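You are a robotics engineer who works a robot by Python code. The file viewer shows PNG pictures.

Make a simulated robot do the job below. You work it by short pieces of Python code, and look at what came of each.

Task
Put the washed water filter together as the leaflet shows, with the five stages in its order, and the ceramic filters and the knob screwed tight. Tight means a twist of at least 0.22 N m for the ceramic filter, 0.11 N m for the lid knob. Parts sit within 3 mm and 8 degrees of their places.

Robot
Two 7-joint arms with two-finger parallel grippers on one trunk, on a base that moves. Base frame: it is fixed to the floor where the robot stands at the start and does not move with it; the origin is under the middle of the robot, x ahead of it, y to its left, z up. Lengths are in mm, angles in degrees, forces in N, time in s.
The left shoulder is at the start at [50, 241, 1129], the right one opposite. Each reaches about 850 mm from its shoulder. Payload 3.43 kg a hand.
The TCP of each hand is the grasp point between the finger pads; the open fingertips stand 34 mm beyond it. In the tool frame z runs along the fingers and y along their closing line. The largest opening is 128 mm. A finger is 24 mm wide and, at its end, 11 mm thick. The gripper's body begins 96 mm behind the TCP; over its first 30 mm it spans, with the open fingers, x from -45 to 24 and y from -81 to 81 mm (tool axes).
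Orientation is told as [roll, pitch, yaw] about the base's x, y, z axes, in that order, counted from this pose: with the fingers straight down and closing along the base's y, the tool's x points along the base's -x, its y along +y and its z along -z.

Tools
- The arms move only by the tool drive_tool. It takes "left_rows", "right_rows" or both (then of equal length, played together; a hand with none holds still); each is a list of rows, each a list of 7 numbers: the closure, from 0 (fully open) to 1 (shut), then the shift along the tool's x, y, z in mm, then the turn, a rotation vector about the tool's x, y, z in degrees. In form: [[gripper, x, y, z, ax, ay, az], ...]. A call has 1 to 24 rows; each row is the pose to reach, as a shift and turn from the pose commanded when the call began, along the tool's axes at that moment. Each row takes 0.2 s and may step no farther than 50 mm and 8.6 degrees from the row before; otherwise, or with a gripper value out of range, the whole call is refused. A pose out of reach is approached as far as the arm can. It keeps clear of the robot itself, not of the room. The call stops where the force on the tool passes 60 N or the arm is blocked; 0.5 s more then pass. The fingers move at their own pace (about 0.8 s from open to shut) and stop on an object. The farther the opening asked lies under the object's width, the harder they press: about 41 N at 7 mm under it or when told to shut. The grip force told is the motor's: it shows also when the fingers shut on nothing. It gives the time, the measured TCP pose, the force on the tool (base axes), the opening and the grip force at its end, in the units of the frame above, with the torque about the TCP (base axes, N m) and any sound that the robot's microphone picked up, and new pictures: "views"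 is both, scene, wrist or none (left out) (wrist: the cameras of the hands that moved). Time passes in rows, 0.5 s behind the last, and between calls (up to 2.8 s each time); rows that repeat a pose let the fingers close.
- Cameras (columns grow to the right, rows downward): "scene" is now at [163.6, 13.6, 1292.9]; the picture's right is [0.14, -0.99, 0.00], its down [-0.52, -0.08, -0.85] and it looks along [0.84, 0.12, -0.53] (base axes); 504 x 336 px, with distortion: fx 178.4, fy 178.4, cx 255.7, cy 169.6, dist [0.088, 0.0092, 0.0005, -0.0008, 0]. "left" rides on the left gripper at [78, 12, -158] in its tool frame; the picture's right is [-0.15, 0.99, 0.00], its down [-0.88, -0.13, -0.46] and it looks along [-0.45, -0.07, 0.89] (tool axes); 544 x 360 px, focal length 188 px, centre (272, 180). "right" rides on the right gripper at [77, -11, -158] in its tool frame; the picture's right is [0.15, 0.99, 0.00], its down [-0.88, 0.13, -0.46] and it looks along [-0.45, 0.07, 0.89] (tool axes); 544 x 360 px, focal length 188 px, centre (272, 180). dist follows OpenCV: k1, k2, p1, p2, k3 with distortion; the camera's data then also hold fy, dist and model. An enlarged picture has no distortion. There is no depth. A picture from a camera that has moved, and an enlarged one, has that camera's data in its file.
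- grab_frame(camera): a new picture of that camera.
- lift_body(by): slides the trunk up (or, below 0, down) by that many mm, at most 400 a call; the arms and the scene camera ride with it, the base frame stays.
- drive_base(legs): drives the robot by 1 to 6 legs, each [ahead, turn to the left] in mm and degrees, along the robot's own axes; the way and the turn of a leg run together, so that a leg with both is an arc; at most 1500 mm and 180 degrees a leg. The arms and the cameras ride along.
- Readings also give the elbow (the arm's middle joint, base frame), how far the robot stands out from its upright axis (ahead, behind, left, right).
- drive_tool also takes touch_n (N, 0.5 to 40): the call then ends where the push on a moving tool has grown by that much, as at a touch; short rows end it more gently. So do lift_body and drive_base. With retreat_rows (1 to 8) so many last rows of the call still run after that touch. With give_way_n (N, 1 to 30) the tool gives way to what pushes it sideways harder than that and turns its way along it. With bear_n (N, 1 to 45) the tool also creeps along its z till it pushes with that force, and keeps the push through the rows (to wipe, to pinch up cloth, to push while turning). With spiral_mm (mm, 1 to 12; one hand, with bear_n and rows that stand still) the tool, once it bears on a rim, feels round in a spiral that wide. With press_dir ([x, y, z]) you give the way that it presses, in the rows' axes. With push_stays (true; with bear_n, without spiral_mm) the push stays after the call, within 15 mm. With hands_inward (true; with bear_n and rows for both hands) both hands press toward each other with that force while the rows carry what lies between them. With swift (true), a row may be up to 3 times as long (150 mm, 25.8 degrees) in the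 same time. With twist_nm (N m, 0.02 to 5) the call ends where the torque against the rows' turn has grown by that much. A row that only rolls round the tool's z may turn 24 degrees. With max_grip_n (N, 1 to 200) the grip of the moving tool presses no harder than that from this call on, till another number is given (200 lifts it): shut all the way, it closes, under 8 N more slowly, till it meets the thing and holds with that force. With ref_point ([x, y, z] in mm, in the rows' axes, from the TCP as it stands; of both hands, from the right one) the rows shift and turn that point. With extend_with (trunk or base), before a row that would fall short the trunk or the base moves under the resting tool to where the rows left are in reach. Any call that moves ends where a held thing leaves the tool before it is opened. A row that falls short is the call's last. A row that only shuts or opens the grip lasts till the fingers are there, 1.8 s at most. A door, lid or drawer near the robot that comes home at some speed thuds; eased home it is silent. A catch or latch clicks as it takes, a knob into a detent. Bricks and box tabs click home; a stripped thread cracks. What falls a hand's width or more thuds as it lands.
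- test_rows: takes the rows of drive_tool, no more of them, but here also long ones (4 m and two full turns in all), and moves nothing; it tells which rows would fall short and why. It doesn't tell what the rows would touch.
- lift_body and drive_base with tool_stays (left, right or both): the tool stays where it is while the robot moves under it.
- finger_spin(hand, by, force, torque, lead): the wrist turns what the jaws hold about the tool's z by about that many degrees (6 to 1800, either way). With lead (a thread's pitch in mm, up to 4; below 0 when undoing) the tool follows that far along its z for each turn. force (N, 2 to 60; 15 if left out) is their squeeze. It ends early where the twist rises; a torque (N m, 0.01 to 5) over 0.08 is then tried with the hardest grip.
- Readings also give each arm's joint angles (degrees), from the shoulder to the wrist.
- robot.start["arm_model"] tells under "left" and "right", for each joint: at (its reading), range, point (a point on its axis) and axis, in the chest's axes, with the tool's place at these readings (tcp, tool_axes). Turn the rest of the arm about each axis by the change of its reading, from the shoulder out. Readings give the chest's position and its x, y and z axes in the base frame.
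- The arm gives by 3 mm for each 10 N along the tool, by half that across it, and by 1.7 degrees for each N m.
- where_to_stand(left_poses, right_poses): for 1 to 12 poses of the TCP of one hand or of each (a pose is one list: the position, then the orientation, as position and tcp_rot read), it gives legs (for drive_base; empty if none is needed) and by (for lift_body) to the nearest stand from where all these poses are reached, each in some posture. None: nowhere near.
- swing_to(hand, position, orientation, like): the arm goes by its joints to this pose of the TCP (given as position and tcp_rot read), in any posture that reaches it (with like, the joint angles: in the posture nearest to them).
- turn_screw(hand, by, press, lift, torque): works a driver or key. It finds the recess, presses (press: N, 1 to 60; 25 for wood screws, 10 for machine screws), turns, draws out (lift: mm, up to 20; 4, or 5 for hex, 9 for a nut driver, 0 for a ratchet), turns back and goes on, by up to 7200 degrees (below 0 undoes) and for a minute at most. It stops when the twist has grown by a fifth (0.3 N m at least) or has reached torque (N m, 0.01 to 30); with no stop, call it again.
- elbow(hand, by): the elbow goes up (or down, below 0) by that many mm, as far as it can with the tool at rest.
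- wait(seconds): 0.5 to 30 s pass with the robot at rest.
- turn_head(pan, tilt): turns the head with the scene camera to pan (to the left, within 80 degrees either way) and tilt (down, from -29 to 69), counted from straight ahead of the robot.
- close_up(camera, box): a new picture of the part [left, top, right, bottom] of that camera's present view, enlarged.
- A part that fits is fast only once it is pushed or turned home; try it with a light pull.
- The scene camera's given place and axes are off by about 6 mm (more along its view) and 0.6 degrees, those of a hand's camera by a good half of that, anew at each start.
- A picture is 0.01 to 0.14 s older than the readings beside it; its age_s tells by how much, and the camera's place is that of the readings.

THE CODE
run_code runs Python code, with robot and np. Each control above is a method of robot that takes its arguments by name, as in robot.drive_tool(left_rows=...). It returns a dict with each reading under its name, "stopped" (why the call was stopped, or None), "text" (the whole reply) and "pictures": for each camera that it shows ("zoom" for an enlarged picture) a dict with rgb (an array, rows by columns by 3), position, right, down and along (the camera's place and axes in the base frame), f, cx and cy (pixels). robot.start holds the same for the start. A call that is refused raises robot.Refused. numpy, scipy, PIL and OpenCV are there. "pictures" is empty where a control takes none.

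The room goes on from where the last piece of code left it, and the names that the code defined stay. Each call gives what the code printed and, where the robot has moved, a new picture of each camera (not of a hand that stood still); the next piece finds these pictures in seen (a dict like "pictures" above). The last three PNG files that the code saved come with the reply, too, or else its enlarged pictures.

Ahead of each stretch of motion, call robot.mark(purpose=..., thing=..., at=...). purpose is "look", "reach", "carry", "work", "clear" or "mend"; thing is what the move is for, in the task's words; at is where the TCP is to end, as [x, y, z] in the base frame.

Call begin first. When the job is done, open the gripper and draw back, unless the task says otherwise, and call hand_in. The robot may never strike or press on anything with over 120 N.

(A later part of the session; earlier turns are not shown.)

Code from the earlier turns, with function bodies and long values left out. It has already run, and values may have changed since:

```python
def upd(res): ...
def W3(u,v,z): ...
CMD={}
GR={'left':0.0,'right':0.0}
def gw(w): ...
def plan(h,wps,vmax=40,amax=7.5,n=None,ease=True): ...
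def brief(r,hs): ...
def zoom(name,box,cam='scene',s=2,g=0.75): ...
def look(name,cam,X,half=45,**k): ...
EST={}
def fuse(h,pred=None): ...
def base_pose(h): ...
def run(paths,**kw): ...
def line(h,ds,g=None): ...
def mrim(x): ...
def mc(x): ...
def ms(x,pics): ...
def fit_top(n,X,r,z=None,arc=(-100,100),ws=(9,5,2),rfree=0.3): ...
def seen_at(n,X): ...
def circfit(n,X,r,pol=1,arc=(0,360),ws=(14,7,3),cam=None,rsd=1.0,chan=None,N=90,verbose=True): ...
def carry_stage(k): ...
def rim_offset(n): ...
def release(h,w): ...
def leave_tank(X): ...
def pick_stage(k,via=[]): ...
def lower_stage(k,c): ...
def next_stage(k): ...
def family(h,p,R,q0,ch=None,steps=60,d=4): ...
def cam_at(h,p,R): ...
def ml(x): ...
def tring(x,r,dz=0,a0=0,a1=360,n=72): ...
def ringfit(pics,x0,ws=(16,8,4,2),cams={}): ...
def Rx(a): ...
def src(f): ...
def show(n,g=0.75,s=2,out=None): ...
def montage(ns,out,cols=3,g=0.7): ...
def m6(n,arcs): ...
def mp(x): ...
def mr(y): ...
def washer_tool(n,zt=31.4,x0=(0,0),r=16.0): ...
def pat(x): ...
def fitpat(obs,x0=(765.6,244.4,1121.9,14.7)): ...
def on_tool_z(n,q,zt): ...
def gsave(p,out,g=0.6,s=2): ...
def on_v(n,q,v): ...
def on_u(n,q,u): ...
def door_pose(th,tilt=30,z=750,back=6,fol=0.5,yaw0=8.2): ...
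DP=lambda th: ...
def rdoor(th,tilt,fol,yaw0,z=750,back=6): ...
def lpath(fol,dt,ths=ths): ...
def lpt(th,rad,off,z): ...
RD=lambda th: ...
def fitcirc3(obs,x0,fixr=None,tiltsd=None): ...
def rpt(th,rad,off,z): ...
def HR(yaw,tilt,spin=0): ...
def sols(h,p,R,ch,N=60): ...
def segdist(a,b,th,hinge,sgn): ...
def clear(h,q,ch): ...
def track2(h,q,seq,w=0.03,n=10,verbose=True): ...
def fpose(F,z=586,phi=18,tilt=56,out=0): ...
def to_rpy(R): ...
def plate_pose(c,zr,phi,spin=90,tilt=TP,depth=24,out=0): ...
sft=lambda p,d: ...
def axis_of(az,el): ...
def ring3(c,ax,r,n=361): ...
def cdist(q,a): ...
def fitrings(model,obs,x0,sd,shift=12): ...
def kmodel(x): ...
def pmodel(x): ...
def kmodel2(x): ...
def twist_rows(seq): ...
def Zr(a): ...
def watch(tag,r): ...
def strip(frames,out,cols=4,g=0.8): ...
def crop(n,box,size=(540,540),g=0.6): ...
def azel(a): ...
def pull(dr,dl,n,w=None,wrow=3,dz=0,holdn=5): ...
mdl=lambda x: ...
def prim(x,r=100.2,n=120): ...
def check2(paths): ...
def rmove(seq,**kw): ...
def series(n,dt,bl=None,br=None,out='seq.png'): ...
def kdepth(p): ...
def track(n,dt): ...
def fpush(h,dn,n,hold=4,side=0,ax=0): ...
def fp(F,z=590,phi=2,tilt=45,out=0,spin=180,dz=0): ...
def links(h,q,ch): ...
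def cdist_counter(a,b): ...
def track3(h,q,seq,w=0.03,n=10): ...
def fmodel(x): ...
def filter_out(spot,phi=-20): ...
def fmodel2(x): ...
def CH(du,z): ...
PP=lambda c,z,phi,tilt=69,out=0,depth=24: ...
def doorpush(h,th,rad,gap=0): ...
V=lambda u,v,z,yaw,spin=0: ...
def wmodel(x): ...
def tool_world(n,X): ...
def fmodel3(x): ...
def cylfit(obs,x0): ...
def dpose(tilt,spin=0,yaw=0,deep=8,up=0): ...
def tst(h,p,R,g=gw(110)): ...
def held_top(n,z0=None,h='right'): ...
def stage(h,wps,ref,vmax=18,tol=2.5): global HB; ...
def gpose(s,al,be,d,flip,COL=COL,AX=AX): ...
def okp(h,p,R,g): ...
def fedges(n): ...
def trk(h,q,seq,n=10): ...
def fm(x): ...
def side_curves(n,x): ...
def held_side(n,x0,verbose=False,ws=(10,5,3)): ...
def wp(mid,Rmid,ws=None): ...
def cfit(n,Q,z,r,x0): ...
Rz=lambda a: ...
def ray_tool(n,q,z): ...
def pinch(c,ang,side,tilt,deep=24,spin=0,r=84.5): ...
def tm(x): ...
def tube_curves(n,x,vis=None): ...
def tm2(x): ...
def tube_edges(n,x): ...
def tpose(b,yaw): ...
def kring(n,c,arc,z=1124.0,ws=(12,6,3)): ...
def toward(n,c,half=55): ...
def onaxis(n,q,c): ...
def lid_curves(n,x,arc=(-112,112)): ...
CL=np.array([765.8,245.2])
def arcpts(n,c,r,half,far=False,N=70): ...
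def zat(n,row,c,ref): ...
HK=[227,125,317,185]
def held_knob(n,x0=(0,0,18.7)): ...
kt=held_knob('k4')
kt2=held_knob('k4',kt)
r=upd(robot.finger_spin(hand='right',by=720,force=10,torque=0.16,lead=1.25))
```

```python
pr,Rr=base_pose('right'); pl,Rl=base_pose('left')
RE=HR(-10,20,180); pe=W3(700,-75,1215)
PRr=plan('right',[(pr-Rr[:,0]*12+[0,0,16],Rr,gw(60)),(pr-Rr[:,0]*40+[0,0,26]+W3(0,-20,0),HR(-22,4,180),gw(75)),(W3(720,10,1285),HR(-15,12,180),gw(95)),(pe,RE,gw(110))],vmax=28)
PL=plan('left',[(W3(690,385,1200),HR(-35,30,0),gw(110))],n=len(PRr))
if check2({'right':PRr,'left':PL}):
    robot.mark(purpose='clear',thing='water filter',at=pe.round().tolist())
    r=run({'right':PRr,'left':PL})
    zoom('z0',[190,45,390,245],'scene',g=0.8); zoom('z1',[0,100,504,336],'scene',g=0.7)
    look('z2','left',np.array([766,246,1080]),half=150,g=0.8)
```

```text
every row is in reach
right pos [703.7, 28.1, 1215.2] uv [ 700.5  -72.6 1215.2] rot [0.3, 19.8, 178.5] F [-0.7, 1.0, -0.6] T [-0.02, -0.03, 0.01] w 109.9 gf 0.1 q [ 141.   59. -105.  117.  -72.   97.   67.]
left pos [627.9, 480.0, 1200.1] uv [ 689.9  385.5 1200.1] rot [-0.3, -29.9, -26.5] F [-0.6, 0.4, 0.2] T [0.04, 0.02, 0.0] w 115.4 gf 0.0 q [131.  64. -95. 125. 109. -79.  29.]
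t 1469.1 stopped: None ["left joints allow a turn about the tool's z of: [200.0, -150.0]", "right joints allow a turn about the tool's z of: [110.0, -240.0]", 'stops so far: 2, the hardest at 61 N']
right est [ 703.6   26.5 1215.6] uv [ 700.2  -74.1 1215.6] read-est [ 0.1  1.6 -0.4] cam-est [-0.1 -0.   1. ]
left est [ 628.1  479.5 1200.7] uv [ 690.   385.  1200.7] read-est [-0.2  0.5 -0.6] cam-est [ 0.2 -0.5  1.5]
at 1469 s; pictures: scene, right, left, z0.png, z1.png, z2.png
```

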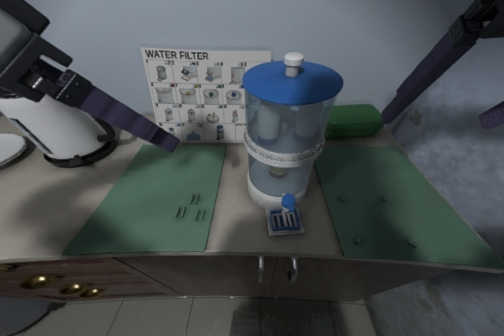

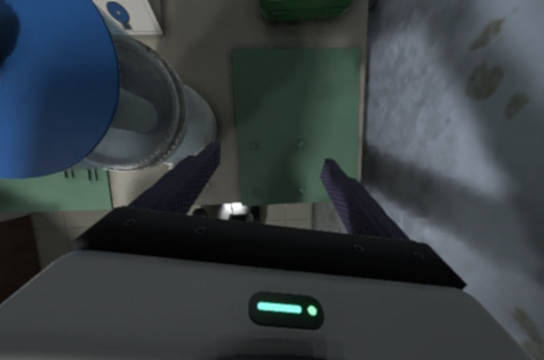

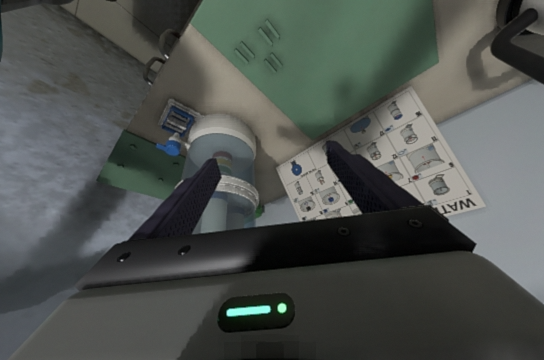

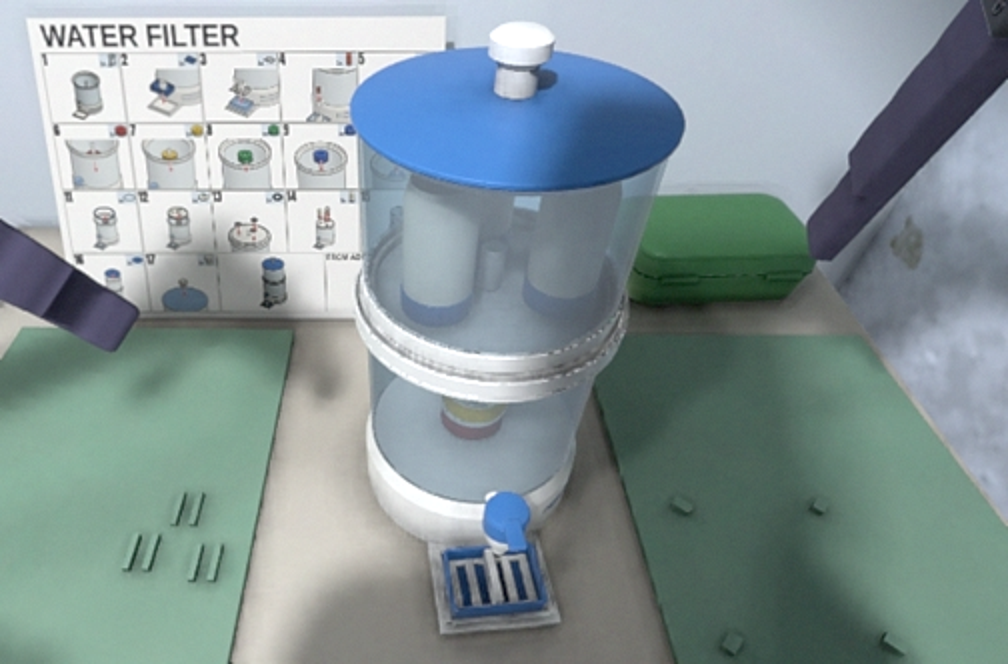

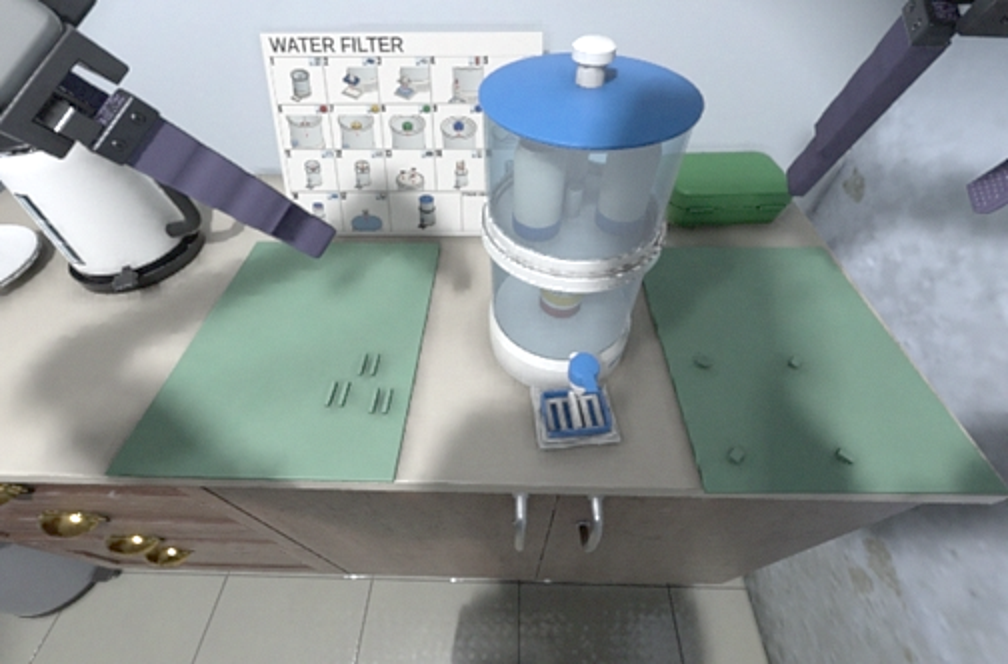

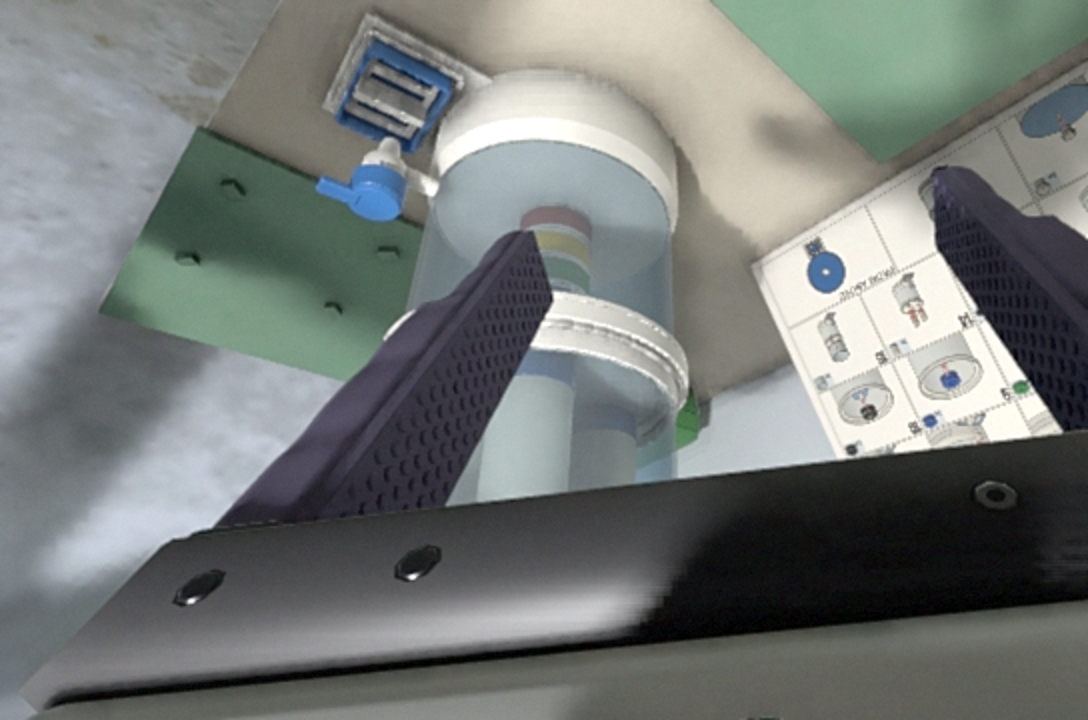

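Request:
hand_in()

```text
Handed in.
```

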